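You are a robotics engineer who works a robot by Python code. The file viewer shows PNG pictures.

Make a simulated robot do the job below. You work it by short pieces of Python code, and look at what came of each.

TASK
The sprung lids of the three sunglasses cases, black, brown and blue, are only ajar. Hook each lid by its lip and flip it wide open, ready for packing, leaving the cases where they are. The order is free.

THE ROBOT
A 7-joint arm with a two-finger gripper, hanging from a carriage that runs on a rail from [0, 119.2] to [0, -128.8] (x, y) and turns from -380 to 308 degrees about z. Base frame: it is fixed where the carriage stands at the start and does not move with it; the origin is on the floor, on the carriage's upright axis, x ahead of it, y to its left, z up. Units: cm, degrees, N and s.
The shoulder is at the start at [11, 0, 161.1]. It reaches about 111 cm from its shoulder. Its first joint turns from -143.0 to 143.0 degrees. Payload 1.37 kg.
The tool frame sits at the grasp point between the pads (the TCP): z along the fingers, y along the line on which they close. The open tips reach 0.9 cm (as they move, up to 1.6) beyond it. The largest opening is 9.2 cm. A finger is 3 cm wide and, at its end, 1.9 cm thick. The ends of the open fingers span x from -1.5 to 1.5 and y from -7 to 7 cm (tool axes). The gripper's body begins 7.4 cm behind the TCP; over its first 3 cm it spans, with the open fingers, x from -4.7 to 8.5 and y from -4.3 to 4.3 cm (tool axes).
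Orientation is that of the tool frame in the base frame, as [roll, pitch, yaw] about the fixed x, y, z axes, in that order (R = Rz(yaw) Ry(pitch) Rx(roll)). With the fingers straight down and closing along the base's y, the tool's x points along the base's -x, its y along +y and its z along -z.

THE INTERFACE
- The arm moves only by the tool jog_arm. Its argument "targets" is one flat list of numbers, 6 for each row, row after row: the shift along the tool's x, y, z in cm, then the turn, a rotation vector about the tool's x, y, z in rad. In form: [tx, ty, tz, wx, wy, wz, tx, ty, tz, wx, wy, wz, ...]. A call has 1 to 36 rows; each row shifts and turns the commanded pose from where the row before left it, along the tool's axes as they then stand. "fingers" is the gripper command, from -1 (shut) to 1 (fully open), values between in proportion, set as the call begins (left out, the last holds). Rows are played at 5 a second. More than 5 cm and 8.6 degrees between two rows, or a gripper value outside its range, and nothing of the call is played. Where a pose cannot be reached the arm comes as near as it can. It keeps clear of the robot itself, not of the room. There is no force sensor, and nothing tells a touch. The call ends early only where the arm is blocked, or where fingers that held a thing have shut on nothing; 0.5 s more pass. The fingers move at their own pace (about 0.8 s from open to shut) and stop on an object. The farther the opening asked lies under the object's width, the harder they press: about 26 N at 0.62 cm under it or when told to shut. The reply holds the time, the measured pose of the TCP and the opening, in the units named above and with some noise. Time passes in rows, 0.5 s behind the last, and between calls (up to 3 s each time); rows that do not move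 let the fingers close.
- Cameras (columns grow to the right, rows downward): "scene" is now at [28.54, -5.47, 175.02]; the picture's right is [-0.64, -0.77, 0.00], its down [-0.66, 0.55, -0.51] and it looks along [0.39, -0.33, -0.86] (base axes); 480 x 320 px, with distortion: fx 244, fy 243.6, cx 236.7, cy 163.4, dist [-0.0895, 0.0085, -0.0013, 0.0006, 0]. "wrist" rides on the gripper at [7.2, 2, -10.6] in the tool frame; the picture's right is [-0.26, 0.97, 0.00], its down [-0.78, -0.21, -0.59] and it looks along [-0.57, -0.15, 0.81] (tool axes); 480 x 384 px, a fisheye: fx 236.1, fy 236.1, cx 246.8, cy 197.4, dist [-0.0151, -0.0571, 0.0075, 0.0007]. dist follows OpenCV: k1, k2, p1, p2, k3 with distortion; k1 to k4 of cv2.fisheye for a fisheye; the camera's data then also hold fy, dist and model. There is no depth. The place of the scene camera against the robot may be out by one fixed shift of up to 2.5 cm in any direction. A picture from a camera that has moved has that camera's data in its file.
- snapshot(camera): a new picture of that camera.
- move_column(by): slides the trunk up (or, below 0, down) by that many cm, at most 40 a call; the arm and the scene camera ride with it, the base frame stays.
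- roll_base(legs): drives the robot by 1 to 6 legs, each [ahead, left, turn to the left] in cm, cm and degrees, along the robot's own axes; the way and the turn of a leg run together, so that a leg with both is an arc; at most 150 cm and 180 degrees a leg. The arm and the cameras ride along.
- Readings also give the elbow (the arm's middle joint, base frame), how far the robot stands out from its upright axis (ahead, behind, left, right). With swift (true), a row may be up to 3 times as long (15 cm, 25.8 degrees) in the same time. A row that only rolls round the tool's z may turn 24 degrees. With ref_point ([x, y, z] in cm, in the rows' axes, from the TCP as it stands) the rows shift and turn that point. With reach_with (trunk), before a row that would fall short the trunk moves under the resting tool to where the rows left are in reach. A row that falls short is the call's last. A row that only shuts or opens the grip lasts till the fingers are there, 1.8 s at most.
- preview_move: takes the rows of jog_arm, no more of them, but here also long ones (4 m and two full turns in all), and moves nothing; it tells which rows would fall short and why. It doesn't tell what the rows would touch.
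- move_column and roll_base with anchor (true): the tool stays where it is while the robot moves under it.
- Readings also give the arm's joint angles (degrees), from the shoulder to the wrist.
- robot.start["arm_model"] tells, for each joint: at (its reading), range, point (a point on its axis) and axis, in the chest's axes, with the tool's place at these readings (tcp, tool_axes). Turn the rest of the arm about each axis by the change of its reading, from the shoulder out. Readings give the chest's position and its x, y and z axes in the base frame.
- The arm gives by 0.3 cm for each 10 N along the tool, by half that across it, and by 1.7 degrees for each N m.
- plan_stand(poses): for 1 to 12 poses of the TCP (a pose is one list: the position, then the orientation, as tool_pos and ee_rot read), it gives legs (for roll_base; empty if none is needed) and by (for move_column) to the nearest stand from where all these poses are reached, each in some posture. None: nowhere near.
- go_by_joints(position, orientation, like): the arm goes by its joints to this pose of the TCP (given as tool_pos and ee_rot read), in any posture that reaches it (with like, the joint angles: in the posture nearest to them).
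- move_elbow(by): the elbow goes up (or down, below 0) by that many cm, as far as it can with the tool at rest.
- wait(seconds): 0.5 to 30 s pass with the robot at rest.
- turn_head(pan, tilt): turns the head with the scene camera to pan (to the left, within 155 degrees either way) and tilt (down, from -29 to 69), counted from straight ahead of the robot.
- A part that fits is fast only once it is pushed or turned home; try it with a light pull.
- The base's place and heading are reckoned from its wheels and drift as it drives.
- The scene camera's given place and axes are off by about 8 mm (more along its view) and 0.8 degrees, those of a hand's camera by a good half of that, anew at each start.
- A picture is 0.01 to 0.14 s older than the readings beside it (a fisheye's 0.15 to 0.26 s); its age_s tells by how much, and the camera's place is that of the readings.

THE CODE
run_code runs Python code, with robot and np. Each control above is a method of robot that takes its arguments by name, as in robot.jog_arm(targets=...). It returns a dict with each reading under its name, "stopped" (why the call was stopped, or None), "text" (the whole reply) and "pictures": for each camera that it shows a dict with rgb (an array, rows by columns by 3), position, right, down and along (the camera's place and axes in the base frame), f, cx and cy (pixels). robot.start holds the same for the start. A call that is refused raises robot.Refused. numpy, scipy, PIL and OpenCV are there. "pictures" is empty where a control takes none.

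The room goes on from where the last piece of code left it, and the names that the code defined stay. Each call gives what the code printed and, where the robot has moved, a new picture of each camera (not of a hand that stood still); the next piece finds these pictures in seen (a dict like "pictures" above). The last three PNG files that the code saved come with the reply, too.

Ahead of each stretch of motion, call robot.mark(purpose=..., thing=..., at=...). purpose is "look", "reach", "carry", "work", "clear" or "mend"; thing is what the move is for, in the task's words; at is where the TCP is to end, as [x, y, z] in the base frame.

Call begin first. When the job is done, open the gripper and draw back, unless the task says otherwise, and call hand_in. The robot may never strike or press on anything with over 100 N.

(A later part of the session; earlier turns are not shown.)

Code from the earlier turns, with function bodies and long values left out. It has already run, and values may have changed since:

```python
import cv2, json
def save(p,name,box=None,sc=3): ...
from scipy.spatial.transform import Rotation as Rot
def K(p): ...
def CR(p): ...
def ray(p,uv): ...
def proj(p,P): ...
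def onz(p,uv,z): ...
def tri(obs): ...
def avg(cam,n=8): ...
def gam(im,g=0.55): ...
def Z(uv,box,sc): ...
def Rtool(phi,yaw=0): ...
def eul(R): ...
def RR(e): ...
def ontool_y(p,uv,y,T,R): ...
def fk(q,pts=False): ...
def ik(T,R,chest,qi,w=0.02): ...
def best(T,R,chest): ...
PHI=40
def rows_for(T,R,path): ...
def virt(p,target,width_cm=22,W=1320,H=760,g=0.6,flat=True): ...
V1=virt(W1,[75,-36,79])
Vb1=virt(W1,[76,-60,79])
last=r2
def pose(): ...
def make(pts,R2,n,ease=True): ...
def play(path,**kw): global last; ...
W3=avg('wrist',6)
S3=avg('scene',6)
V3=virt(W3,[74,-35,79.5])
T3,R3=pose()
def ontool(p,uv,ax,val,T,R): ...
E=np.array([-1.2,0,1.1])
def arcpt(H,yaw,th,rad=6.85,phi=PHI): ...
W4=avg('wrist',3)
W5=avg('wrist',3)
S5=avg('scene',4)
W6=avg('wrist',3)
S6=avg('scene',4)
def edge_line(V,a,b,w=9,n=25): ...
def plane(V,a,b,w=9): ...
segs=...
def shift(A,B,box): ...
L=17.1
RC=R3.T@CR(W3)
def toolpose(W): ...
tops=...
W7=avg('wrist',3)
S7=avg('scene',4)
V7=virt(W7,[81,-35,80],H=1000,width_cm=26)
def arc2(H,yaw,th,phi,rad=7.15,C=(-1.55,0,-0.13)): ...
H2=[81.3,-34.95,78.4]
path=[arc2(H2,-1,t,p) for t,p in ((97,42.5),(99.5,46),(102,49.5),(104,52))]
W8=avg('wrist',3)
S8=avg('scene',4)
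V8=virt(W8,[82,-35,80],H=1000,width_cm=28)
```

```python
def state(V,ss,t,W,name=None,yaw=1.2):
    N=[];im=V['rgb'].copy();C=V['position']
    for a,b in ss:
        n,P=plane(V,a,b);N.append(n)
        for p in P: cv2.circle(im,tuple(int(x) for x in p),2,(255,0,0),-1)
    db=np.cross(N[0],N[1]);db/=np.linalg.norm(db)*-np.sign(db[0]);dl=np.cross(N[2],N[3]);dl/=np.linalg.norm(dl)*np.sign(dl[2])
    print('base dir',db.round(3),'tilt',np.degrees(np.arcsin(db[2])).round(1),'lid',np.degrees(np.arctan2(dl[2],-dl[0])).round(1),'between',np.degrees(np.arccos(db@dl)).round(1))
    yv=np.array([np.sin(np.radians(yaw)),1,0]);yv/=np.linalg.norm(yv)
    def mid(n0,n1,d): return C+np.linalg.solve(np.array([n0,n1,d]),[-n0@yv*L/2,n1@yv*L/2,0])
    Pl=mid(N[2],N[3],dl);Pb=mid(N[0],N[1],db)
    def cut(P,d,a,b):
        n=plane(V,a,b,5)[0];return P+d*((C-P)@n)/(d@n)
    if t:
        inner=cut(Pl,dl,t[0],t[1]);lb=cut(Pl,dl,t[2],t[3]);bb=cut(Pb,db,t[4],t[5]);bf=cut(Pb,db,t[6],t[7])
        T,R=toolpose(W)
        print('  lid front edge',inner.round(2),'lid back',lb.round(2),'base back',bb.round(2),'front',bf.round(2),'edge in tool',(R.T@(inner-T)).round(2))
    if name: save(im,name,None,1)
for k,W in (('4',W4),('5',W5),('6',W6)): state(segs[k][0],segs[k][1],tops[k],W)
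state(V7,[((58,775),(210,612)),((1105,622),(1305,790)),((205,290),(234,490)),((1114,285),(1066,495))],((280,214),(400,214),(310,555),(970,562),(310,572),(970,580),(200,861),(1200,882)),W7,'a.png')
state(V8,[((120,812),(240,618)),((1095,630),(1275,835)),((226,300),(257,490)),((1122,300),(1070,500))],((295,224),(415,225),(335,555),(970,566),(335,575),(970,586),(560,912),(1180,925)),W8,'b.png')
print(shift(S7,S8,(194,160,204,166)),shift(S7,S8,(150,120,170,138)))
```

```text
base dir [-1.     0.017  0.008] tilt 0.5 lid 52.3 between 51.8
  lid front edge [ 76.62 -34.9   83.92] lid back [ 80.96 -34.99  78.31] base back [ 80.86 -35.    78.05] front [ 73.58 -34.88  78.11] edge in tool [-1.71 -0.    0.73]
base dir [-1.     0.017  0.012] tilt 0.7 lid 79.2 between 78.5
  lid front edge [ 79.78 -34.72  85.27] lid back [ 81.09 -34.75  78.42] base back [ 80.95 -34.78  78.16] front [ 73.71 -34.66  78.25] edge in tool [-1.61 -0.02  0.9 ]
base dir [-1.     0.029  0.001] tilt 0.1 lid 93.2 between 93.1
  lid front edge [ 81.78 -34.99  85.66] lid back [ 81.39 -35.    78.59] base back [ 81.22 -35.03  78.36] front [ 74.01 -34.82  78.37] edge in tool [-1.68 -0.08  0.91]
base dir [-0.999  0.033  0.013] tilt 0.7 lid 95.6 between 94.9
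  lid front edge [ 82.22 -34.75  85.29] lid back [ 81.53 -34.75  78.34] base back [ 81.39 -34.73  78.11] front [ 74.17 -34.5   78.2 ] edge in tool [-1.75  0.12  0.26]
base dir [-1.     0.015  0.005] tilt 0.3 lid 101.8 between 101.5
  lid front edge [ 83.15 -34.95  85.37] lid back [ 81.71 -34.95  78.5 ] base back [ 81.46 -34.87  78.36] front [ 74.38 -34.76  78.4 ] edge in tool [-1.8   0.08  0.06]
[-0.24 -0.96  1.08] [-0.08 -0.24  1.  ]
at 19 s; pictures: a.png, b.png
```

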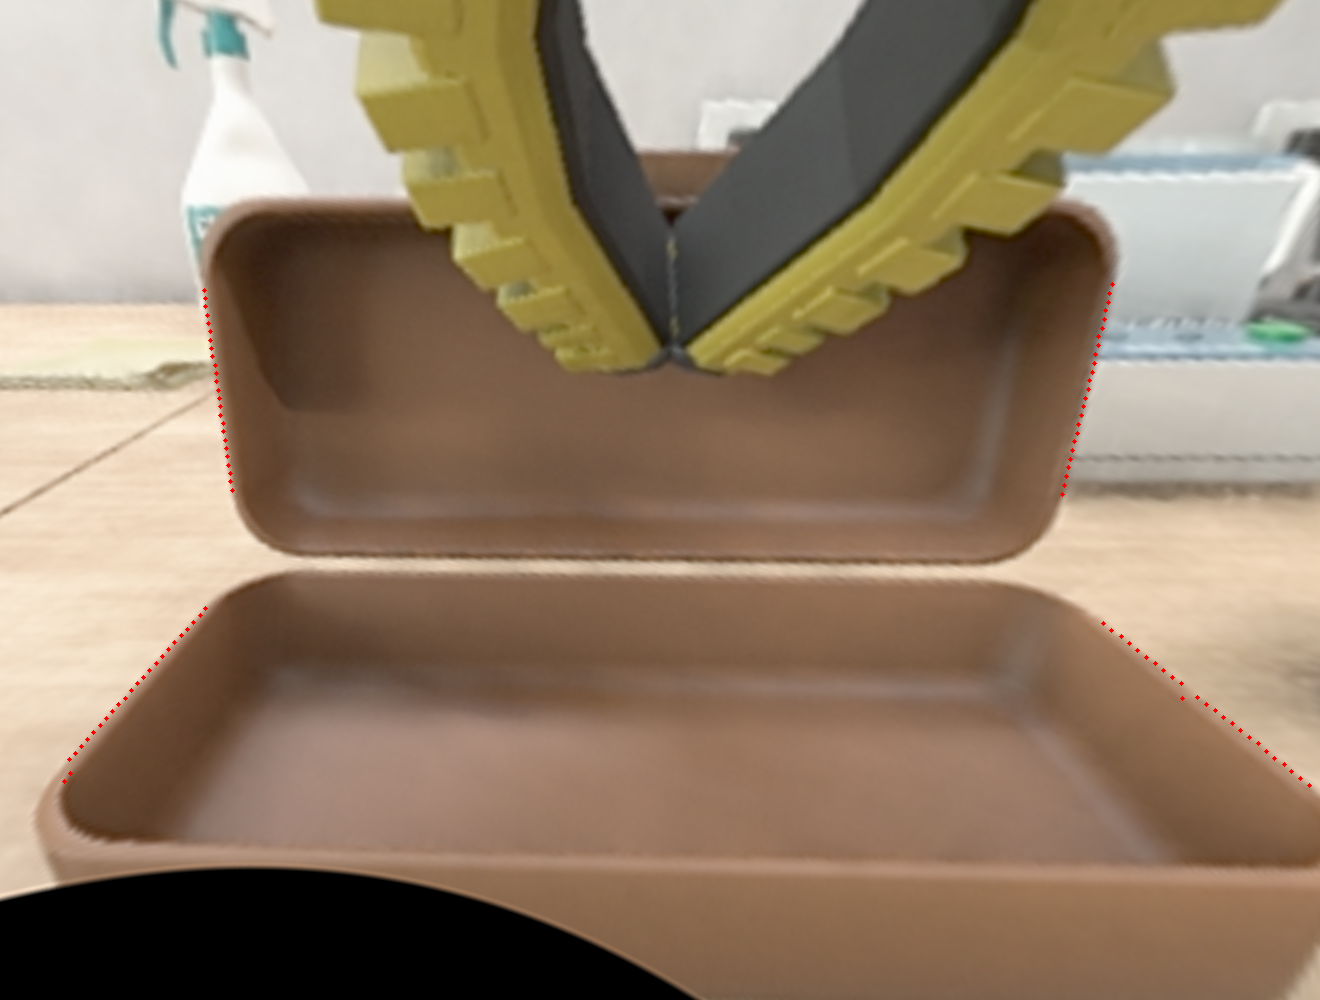

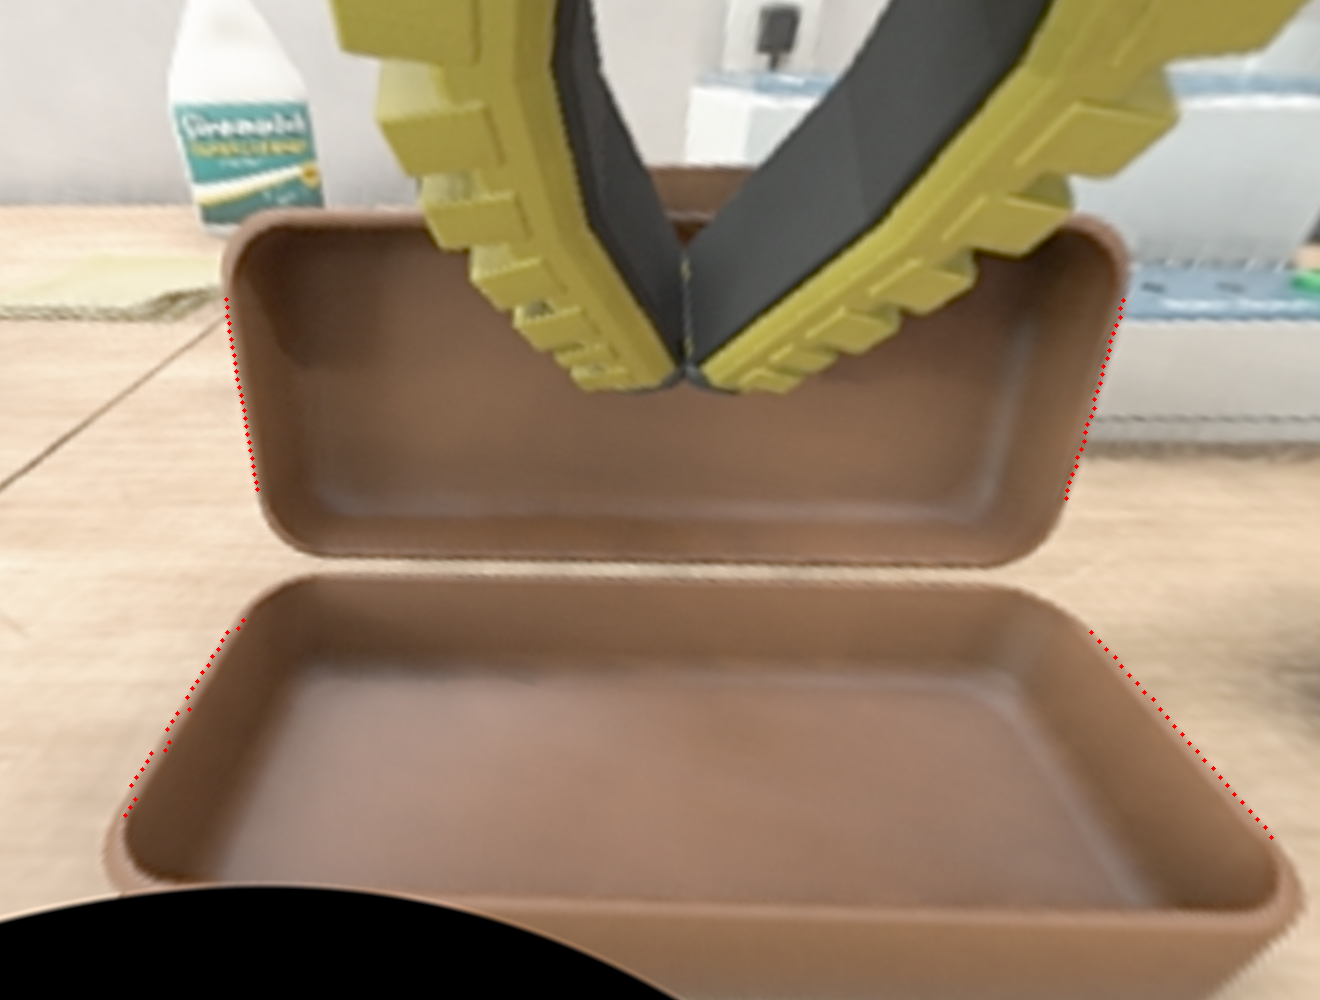

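```python
H3=[81.65,-34.95,78.4];C3=(-1.8,0,0.06)
print(arc2(H3,-1,102,51.5,7.12,C3)[0])
path=[arc2(H3,-1,t,p,r_,C3) for t,p,r_ in ((104,53,7.05),(106.5,54.5,7.0),(109,56,6.95),(111.5,57.5,6.9),(113,58.5,6.9))]
print(path[-1][0])
robot.mark(purpose="work",thing="lid of the brown case",at=[float(v) for v in path[-1][0]])
play(path)
W9=avg('wrist',3);S9=avg('scene',4)
V9=virt(W9,[83,-35,80],H=1000,width_cm=28);save(V9,'a.png',None,1);save(S9,'c.png',(170,90,290,190),9)
print(shift(S8,S9,(194,160,204,166)),shift(S8,S9,(150,120,170,138)))
```

```text
[ 81.68428046 -34.95059837  84.29084106]
[ 82.77977048 -34.96972022  83.86214448]
None [82.72, -34.99, 84.01] [-179.8, 31.3, 178.9] 0.03 [9.2, 26.0, 14.7, -1.0, 29.9, -17.5, -49.2] [0.02, -0.11, 132.34]
[6.62 0.38 0.66] [ 0.01 -0.01  1.  ]
at 20 s; pictures: scene, wrist, a.png, c.png
```

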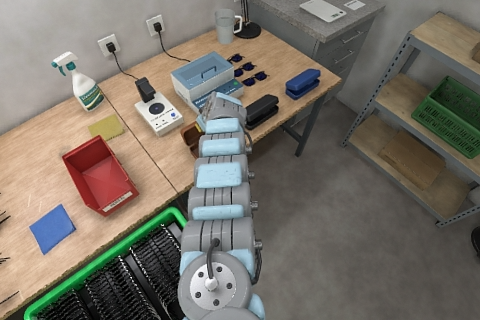

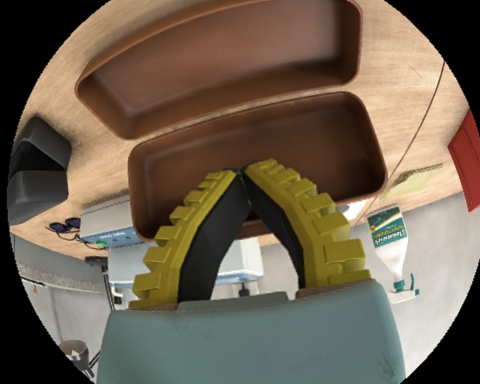

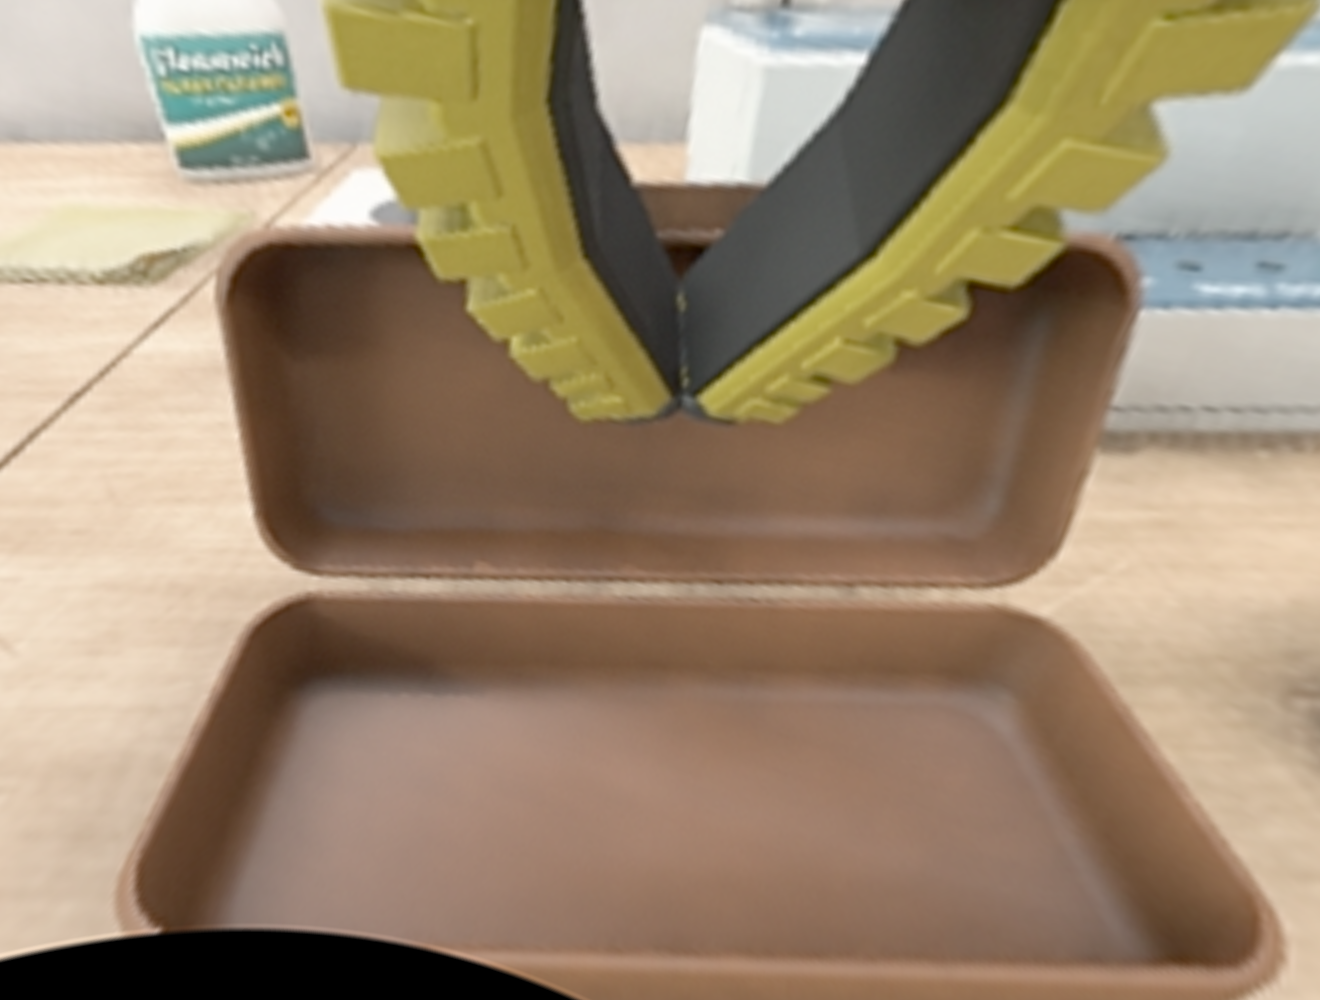

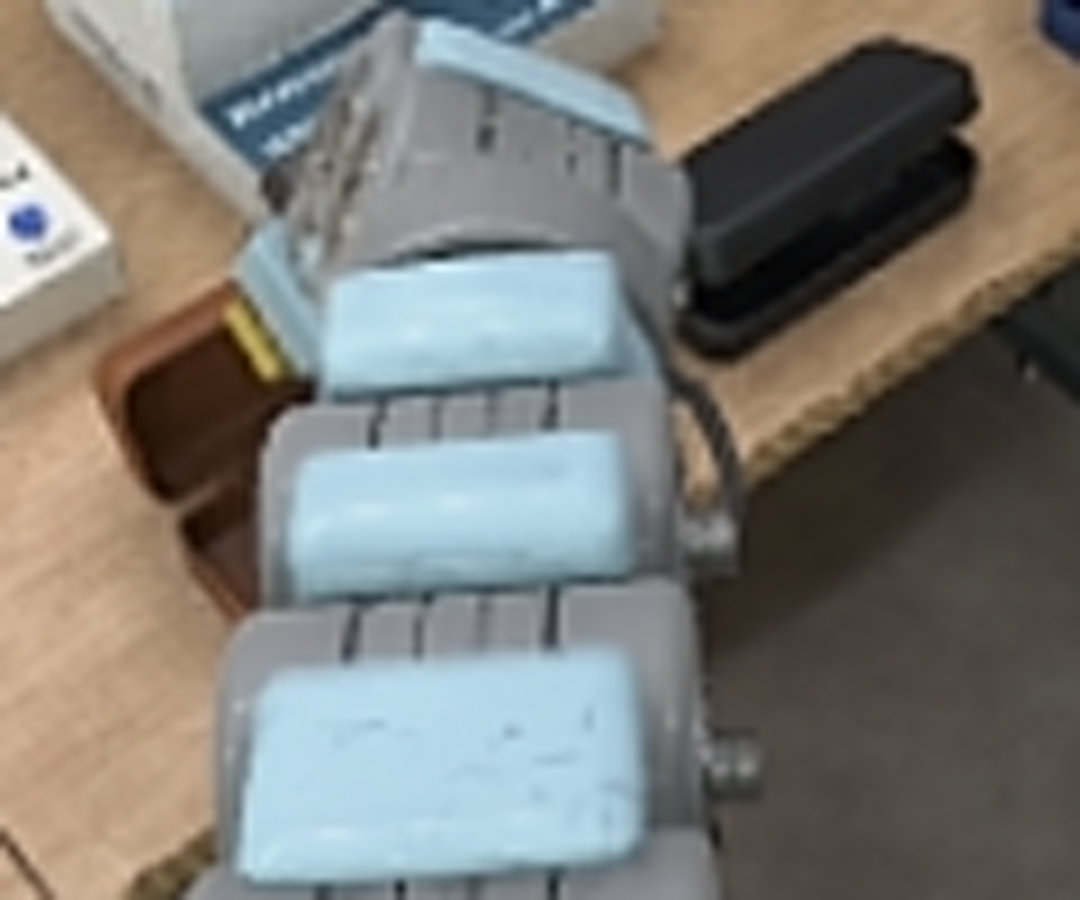

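```python
state(V9,[((130,855),(238,640)),((1085,650),(1268,900)),((221,315),(255,510)),((1133,325),(1068,520))],((295,244),(415,245),(335,575),(970,585),(335,595),(970,605),(500,966),(1170,982)),W9,'b.png')
for S in (S5,S6,S7,S8):print(shift(S,S9,(188,146,195,156)),shift(S,S9,(150,120,170,138)))
```

```text
base dir [-1.     0.027  0.007] tilt 0.4 lid 105.4 between 104.9
  lid front edge [ 84.08 -34.97  85.08] lid back [ 82.22 -34.93  78.31] base back [ 81.92 -35.01  78.02] front [ 74.9  -34.82  78.07] edge in tool [-1.77 -0.03 -0.3 ]
[-1.56 -2.22  1.09] [-0.   -0.12  1.  ]
[-0.89 -1.6   1.07] [-0.08 -0.26  1.  ]
[-0.89 -1.58  1.06] [-0.06 -0.24  1.  ]
[-0.47 -0.61  1.05] [ 0.01 -0.01  1.  ]
at 20 s; pictures: b.png
```

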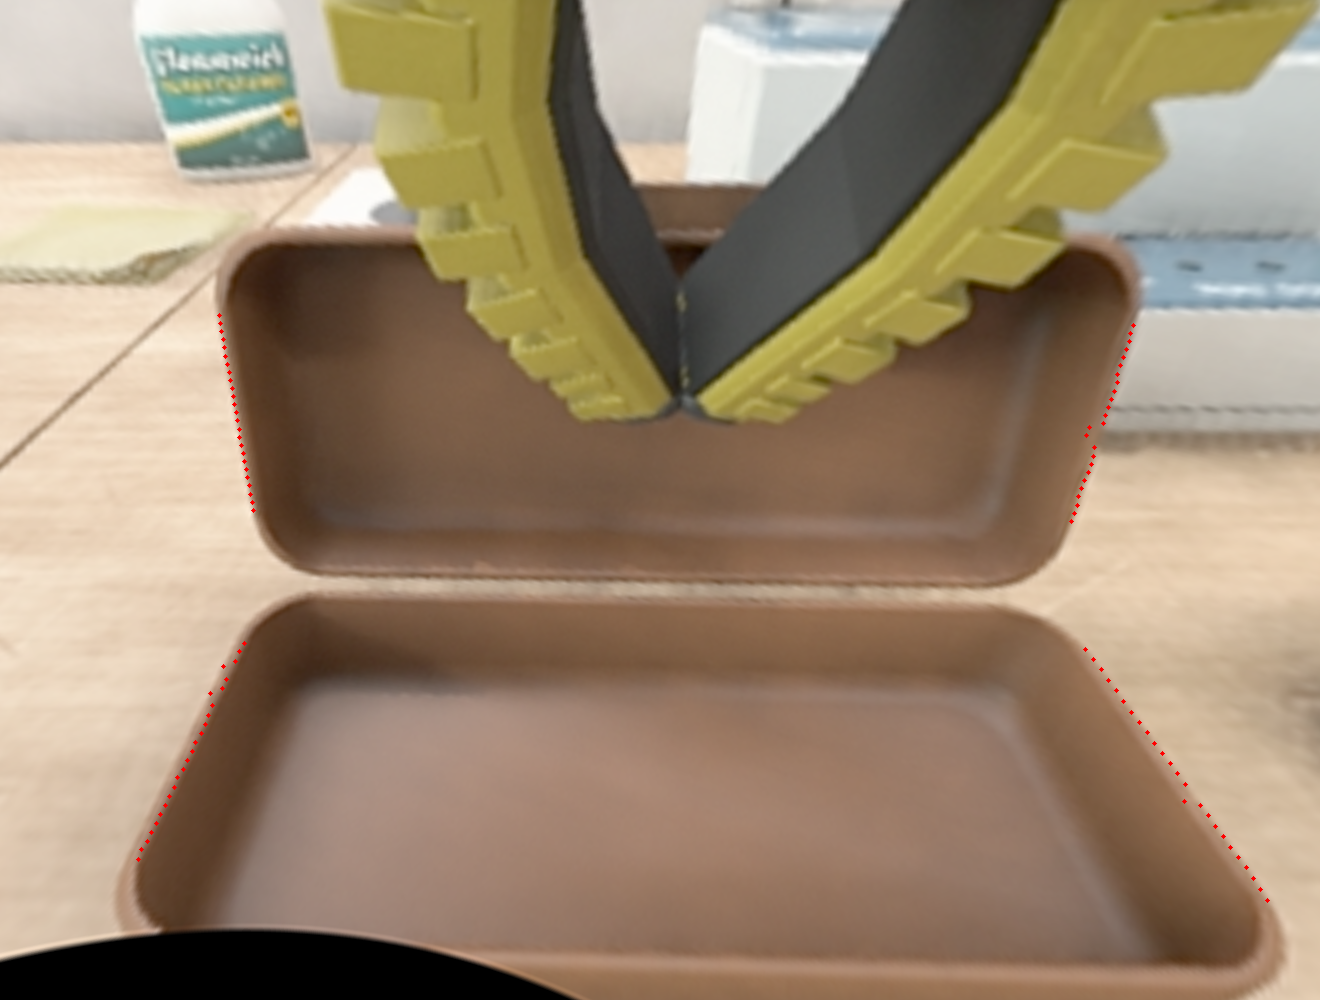

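```python
robot.mark(purpose="clear",thing="lid of the brown case",at=[80.0,-34.95,84.6])
play(make([[80.0,-34.95,84.6]],Rtool(52,-1),5))
W10=avg('wrist',3);S10=avg('scene',4)
V10=virt(W10,[82,-35,80],H=1000,width_cm=28);save(V10,'a.png',None,1);save(S10,'c.png',(170,90,290,190),9)
print(shift(S9,S10,(188,146,195,156)),shift(S9,S10,(178,126,188,140)),shift(S9,S10,(150,120,170,138)))
```

```text
None [80.21, -34.95, 84.39] [179.7, 38.1, 178.9] 0.03 [-8.5, 22.8, 27.2, 0.3, 50.6, -18.5, -59.8] [0.04, 0.02, 132.54]
[0.01 0.08 0.97] [0.03 0.18 0.99] [0.03 0.1  1.  ]
at 22 s; pictures: scene, wrist, a.png, c.png
```

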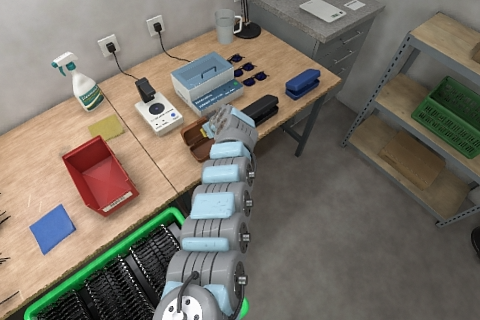

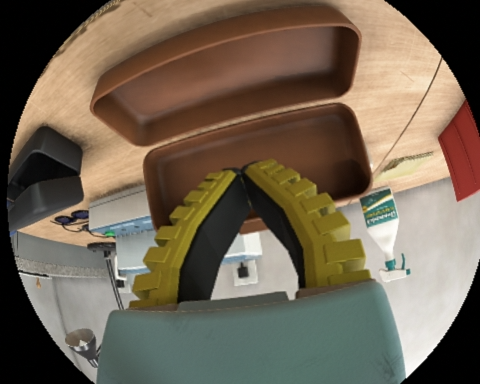

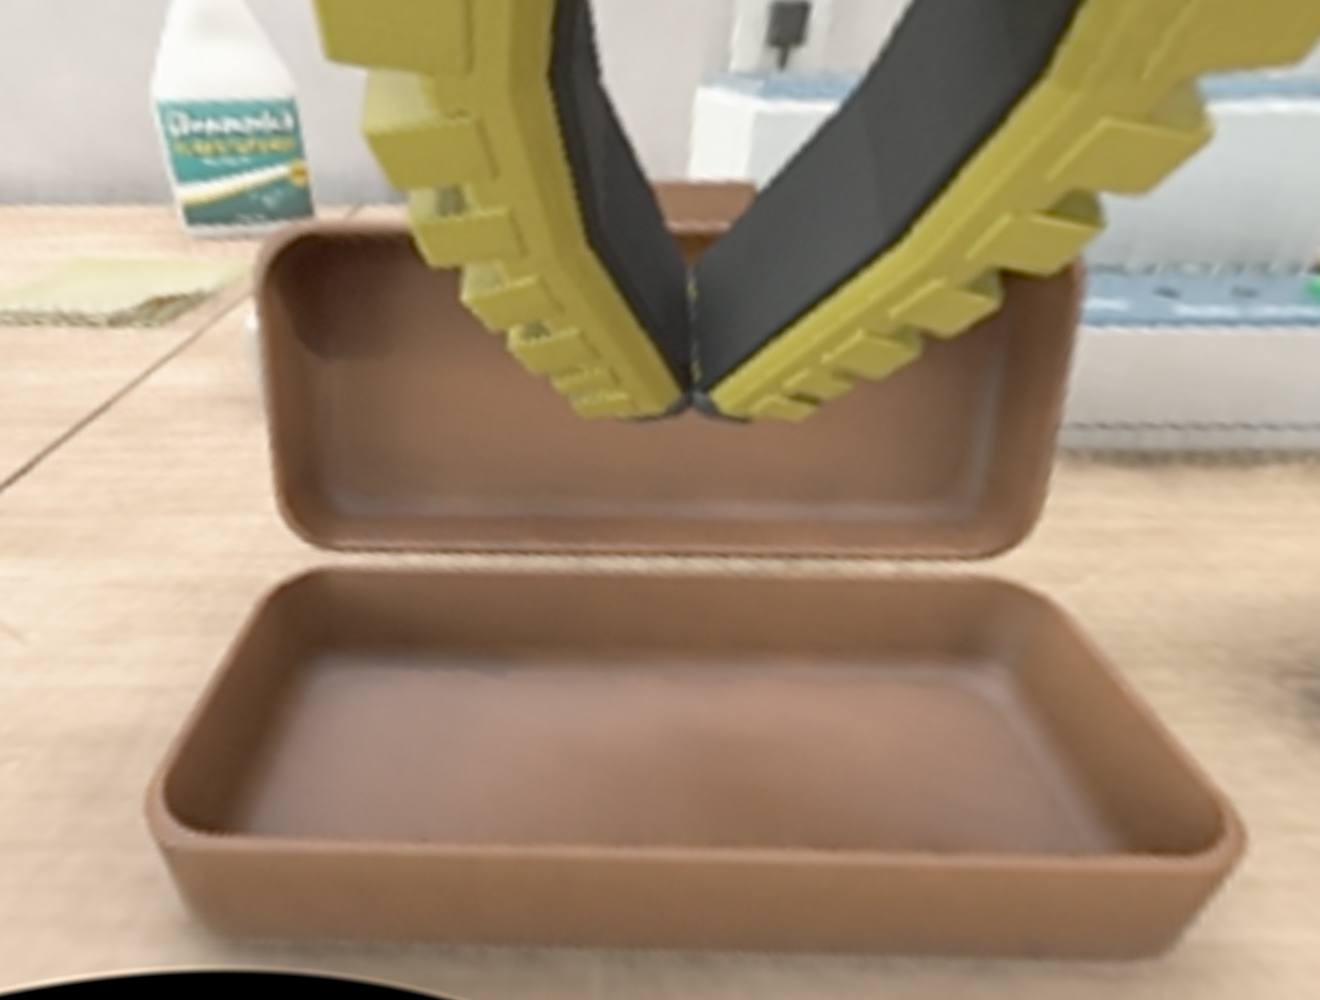

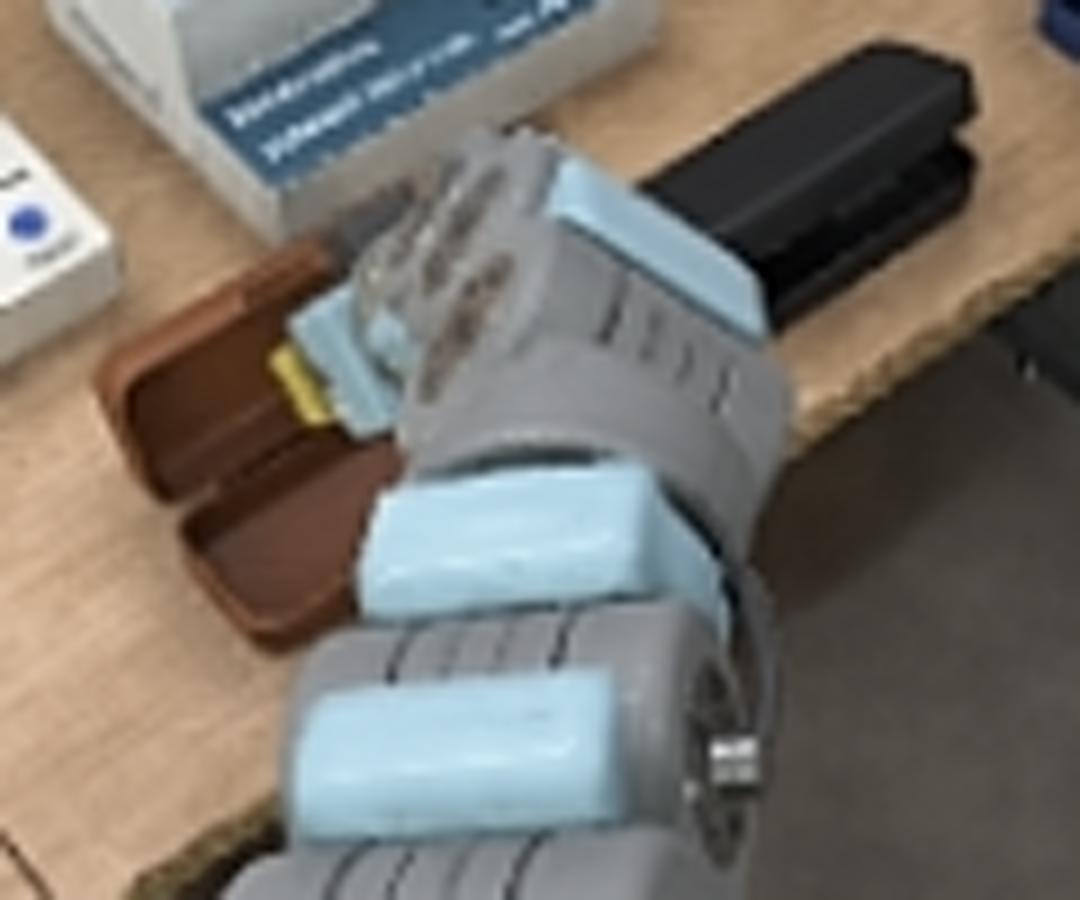

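```python
robot.mark(purpose="clear",thing="lid of the brown case",at=[69.5,-35,80.8])
ok=play(make([[74.5,-35,83.2],[69.5,-35,80.8]],Rtool(PHI,0),7))
if ok:
    robot.mark(purpose="reach",thing="lip of the black case's lid",at=[69.5,-59.8,80.8])
    last=robot.roll_base(legs=[[0,float(-59.8-last['tool_pos'][1]),0]]);print(last['text'])
    W11=avg('wrist',6);S11=avg('scene',4)
    V11=virt(W11,[75,-60,79.5],g=.45);save(V11,'a.png',None,1);save(S11,'c.png',(120,90,290,230),7)
```

```text
None [69.46, -34.78, 81.06] [-179.7, 49.9, -179.6] 0.03 [-3.0, 5.6, 32.5, 13.6, 89.9, -15.9, -40.7] [0.06, -0.04, 132.46]
t: 26.6
tool_pos: [69.26, -59.83, 80.9]
ee_rot: [-179.9, 49.9, -179.8]
opening: 0.03
joint angles: [-2.9, 5.6, 32.4, 13.6, 90.0, -16.0, -41.0]
elbow: [29.33, -50.02, 99.46]
trunk travel left (down, up): [-24.1, 34.0]
robot x, y, heading: [-0.2, -24.97, -0.2]
stands out: [71.5, 14.0, 10.0, 41.5]
chest position: [0.01, -24.87, 132.4]
chest axes: [[1.0, -0.0017, 0.0], [0.0017, 1.0, -0.0002], [0.0, 0.0002, 1.0]]
head pan, tilt: [-39.9, 59.4]
at 27 s; pictures: scene, wrist, a.png, c.png
```

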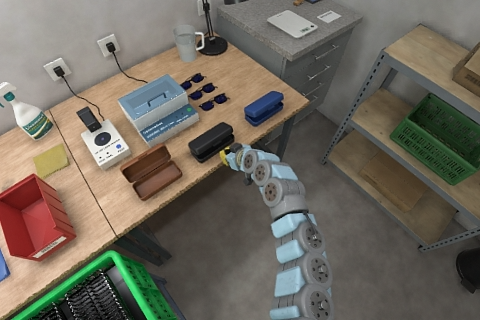

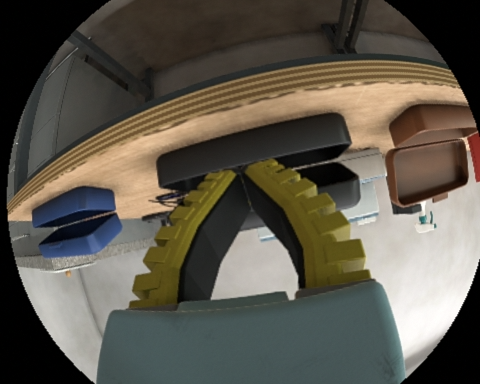

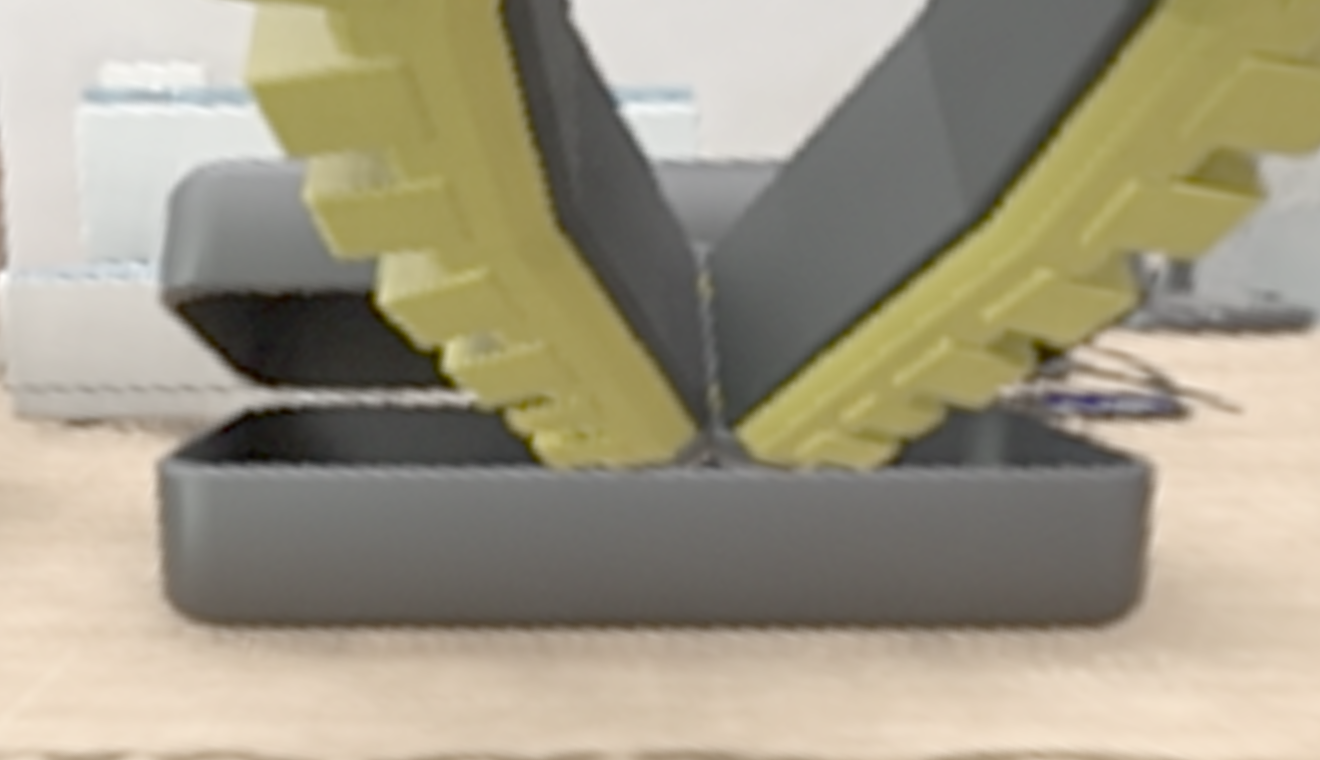

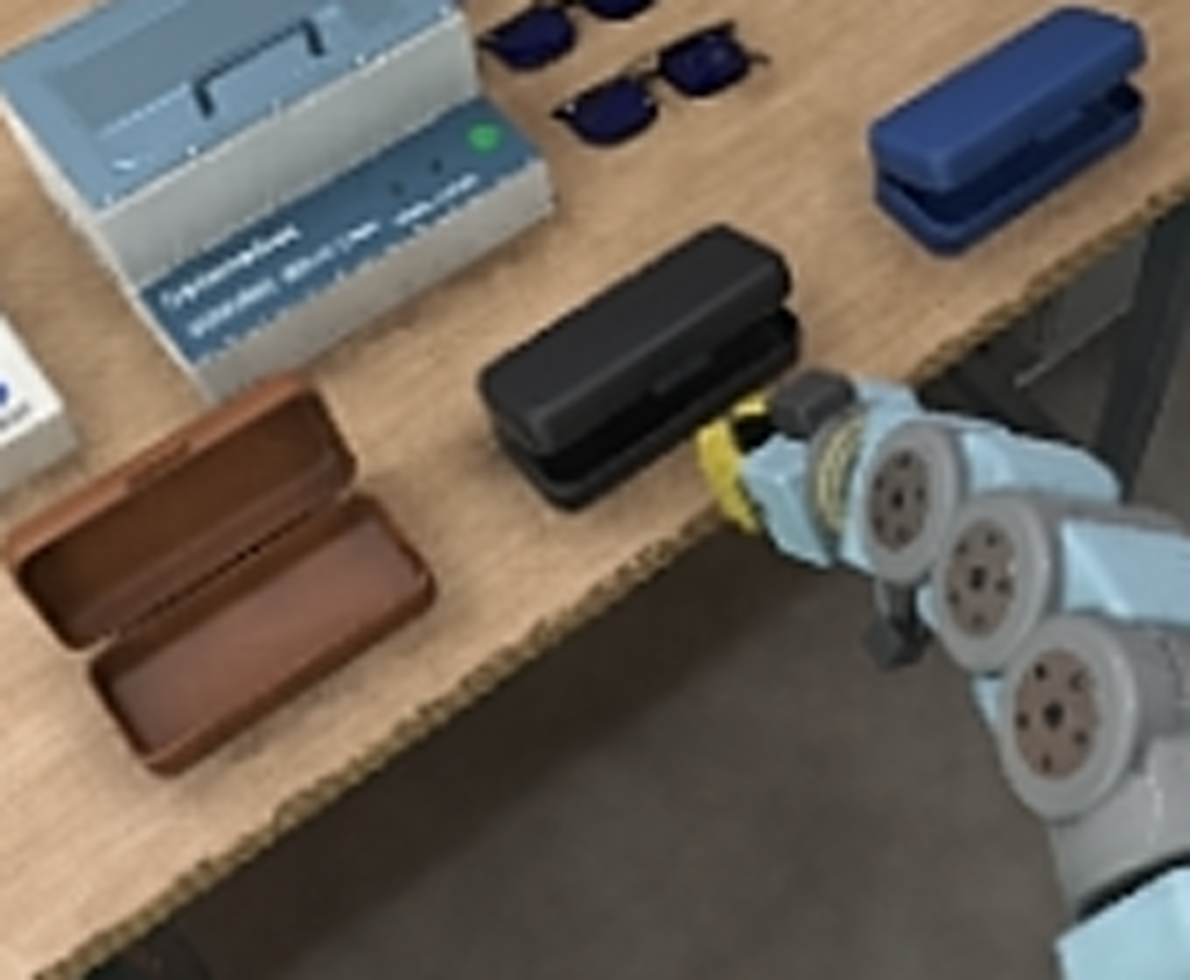

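```python
def front(V,l,r,rim,bot,back,lid):
    C=V['position']
    pl=edge_line(V,*l,w=7).mean(0);pr=edge_line(V,*r,w=7).mean(0)
    dl=ray(V,pl);dr=ray(V,pr);D=L/(dl[1]/dl[0]-dr[1]/dr[0]);yc=C[1]+D*(dl[1]/dl[0]+dr[1]/dr[0])/2
    xf=C[0]+D-0.9
    def atx(seg,x):
        p=np.median(edge_line(V,*seg,w=7),0);d=ray(V,p);return (C+d*(x-C[0])/d[0]).round(2)
    b=atx(bot,xf);P=np.array([onz(V,p,b[2]) for p in edge_line(V,*bot,w=7)]);yaw=-np.degrees(np.arctan(np.polyfit(P[:,1],P[:,0],1)[0]))
    print('front x',xf.round(2),'yc',yc.round(2),'rim',atx(rim,xf),'bot',b,'back',atx(back,xf+7.2),'lid',atx(lid,xf+.75),'yaw',yaw.round(1))
front(V3,((152,490),(155,570)),((1147,495),(1144,575)),((220,471),(460,473)),((230,630),(1080,636)),((270,416),(420,417)),((210,299),(350,299)))
front(V11,((159,485),(163,565)),((1152,490),(1146,570)),((220,463),(460,464)),((230,622),(1080,626)),((280,406),(430,406)),((210,290),(350,290)))
print(tri([(V11,(640,475)),(Vb1,(750,490))]),tri([(V3,(640,483)),(V1,(580,484))]))
print(toolpose(W11)[0],toolpose(W3)[0])
```

```text
front x 73.34 yc -34.9 rim [ 73.34 -29.75  78.06] bot [ 73.34 -34.9   75.27] back [ 80.54 -28.67  77.86] lid [ 74.09 -28.69  80.86] yaw -0.5
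front x 74.37 yc -59.97 rim [ 74.37 -54.74  78.19] bot [ 74.37 -59.91  75.4 ] back [ 81.57 -53.8   77.96] lid [ 75.12 -53.69  80.96] yaw -0.2
(array([ 73.57, -59.95,  78.65]), [0.58, 0.58]) (array([ 73.73, -34.66,  77.81]), [0.0, 0.0])
[ 69.33735319 -59.84314358  80.86353382] [ 68.96 -34.63  80.38]
at 27 s; pictures: none, as the robot has not moved
```

```python
Ec=(-1.6,0,0.95)
Hbk=[81.8,-59.97,78.45]
prof=[(19,7.3),(24,7.3),(30,7.3),(36,7.3),(42,7.35),(48,7.4),(54,7.45),(60,7.5),(66,7.55),(72,7.6),(78,7.6),(84,7.55),(89,7.5),(94,7.45),(98,7.4),(102,7.35),(105,7.3)]
path=make([arc2(Hbk,0,15,PHI,7.3,Ec)[0]],Rtool(PHI,0),5)+[arc2(Hbk,0,t,PHI,r_,Ec) for t,r_ in prof]
print(path[4][0],path[-1][0])
robot.mark(purpose="work",thing="lid of the black case",at=[float(v) for v in path[-1][0]])
play(path)
W12=avg('wrist',4);S12=avg('scene',4)
V12=virt(W12,[82,-60,80],H=1000,width_cm=28,g=.45);save(V12,'a.png',None,1);save(S12,'c.png',(170,90,290,190),9)
print(shift(S11,S12,(192,155,204,166)),shift(S11,S12,(95,130,120,160)))
```

```text
[ 72.99253907 -59.97        79.72435615] [ 81.93317663 -59.97        84.88623565]
None [82.16, -60.07, 84.99] [-179.9, 49.9, -179.9] 0.03 [-1.9, 17.7, 24.0, 5.6, 66.6, -17.4, -57.3] [-0.0, -24.92, 132.37]
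[-0.14 -0.    1.03] [-0.14 -0.    1.  ]
at 31 s; pictures: scene, wrist, a.png, c.png
```

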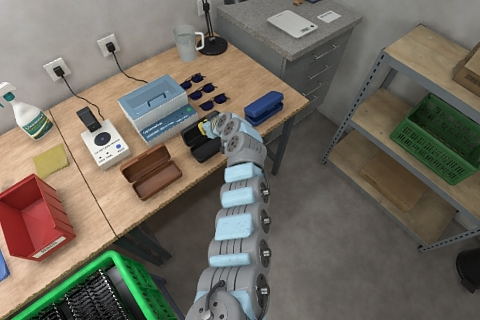

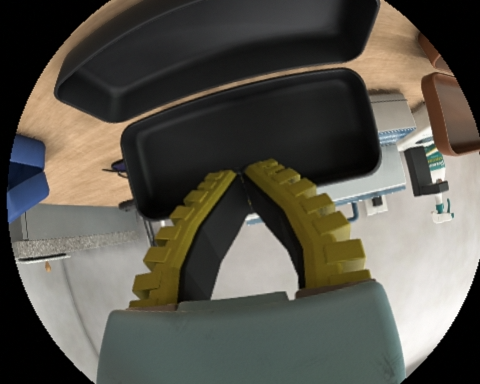

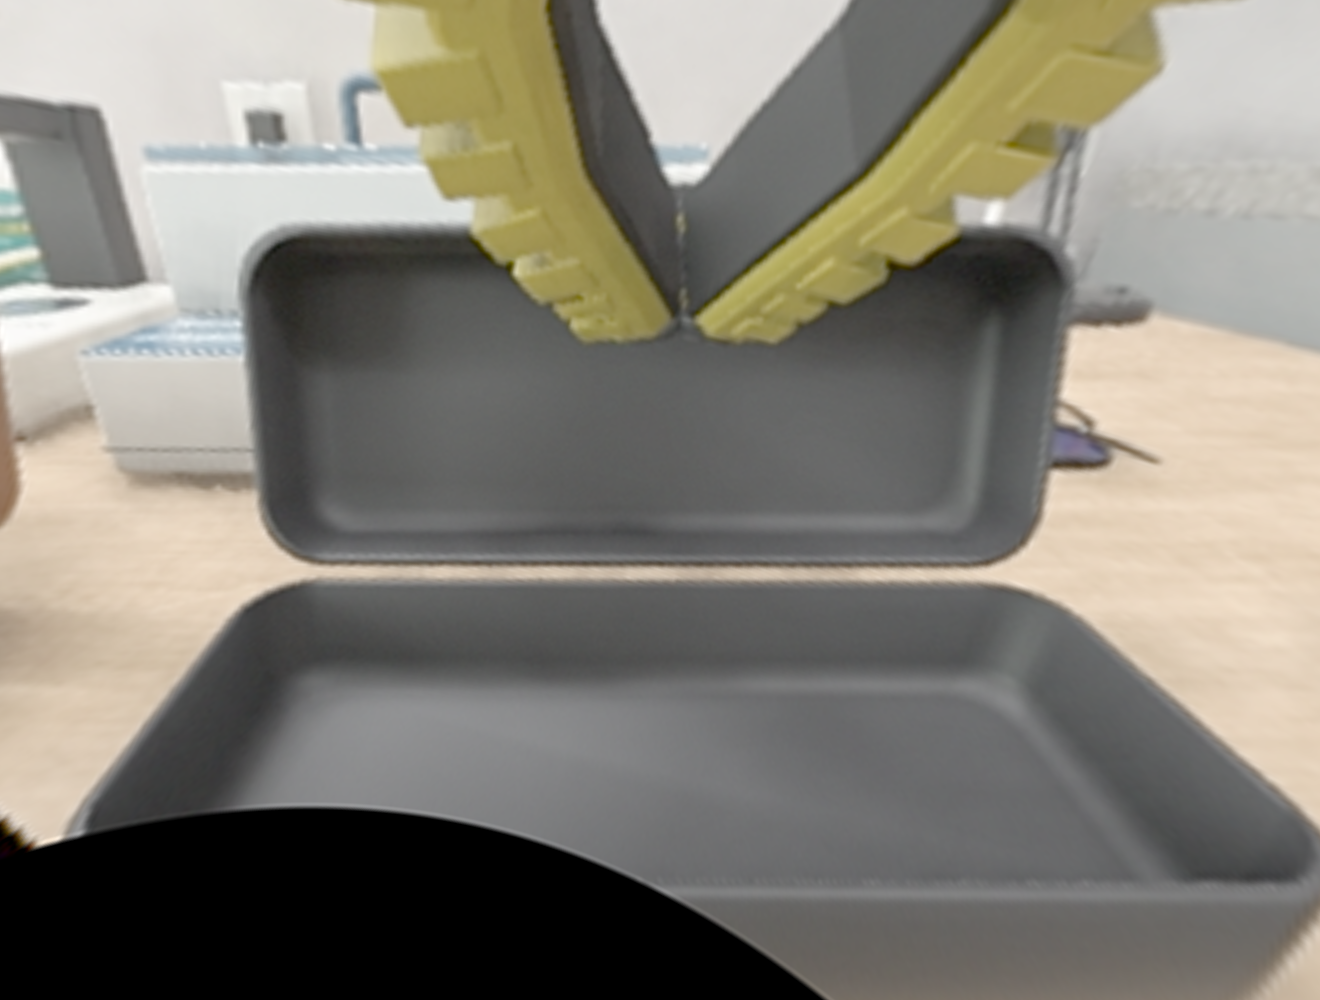

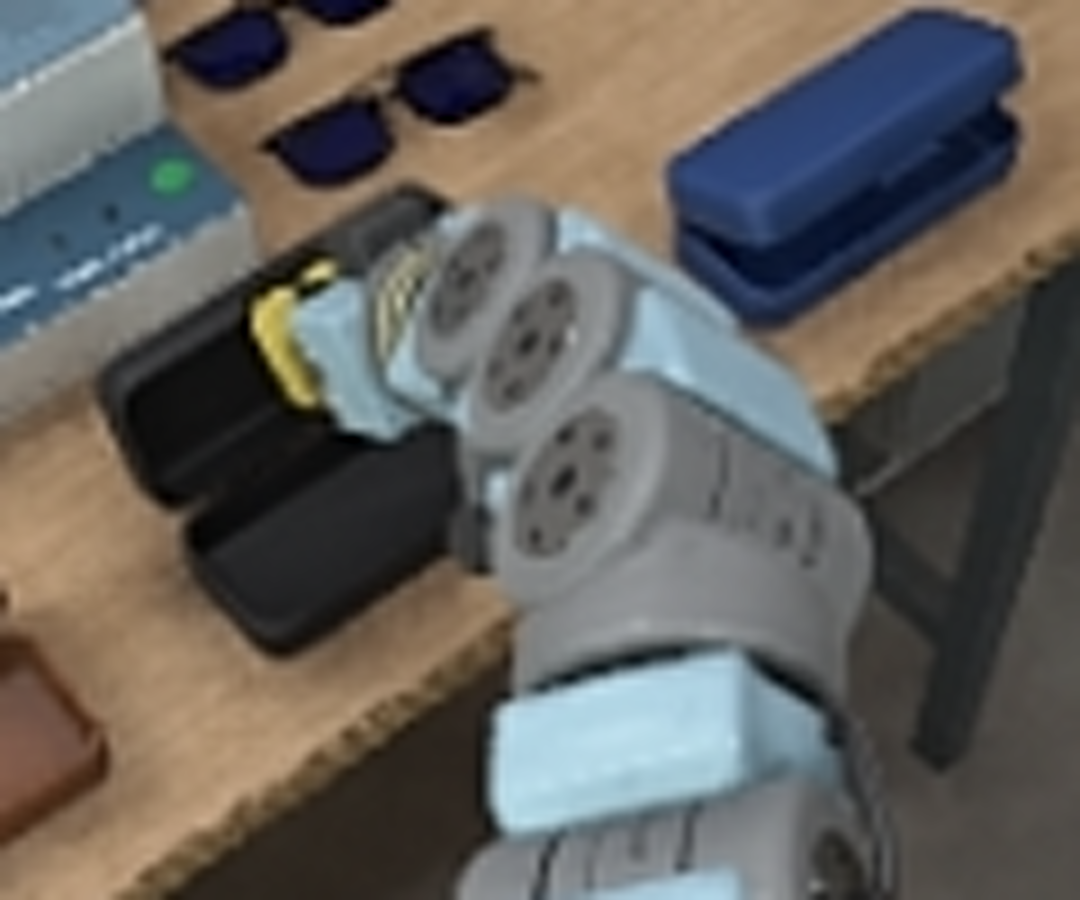

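```python
state(V12,[((90,800),(230,615)),((1085,618),(1295,805)),((242,305),(259,500)),((1072,310),(1043,500))],((310,238),(440,238),(330,562),(960,565),(330,579),(960,583),(760,900),(1200,900)),W12,'b.png',yaw=0.2)
```

```text
base dir [-1.     0.014  0.016] tilt 0.9 lid 105.3 between 104.4
  lid front edge [ 83.78 -59.84  85.13] lid back [ 81.94 -59.87  78.38] base back [ 81.7  -59.84  78.19] front [ 74.53 -59.73  78.31] edge in tool [-1.31  0.18  1.2 ]
at 31 s; pictures: b.png
```

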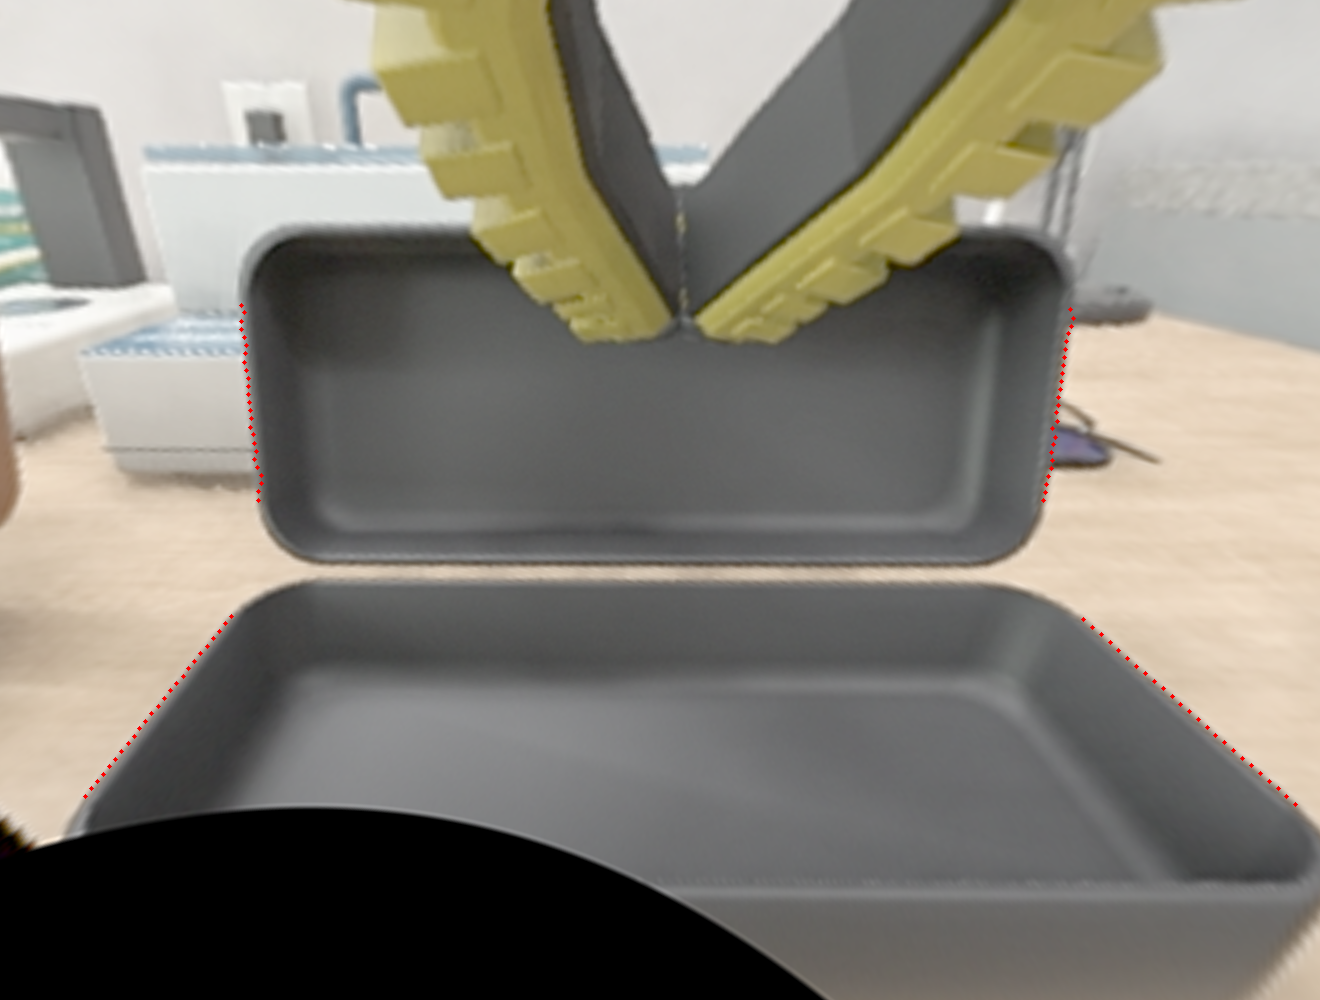

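```python
Hbk=[81.95,-60.0,78.45]
path=[arc2(Hbk,0,t,PHI,7.35,Ec) for t in (108,110.5,113)]
print(path[-1][0])
robot.mark(purpose="work",thing="lid of the black case",at=[float(v) for v in path[-1][0]])
play(path)
W13=avg('wrist',4);S13=avg('scene',4)
V13=virt(W13,[83,-60,80],H=1000,width_cm=30,g=.45);save(V13,'a.png',None,1);save(S13,'c.png',(170,90,290,190),9)
print(shift(S11,S13,(192,155,204,166)),shift(S11,S13,(95,130,120,160)))
```

```text
[ 83.0656714  -60.          84.60068779]
None [82.85, -60.0, 84.64] [-179.8, 49.8, -179.8] 0.03 [-0.4, 18.5, 22.6, 4.8, 65.0, -17.0, -59.2] [-0.0, -24.92, 132.37]
[-0.49 -0.75  1.04] [-0.1  -0.01  1.  ]
at 32 s; pictures: scene, wrist, a.png, c.png
```

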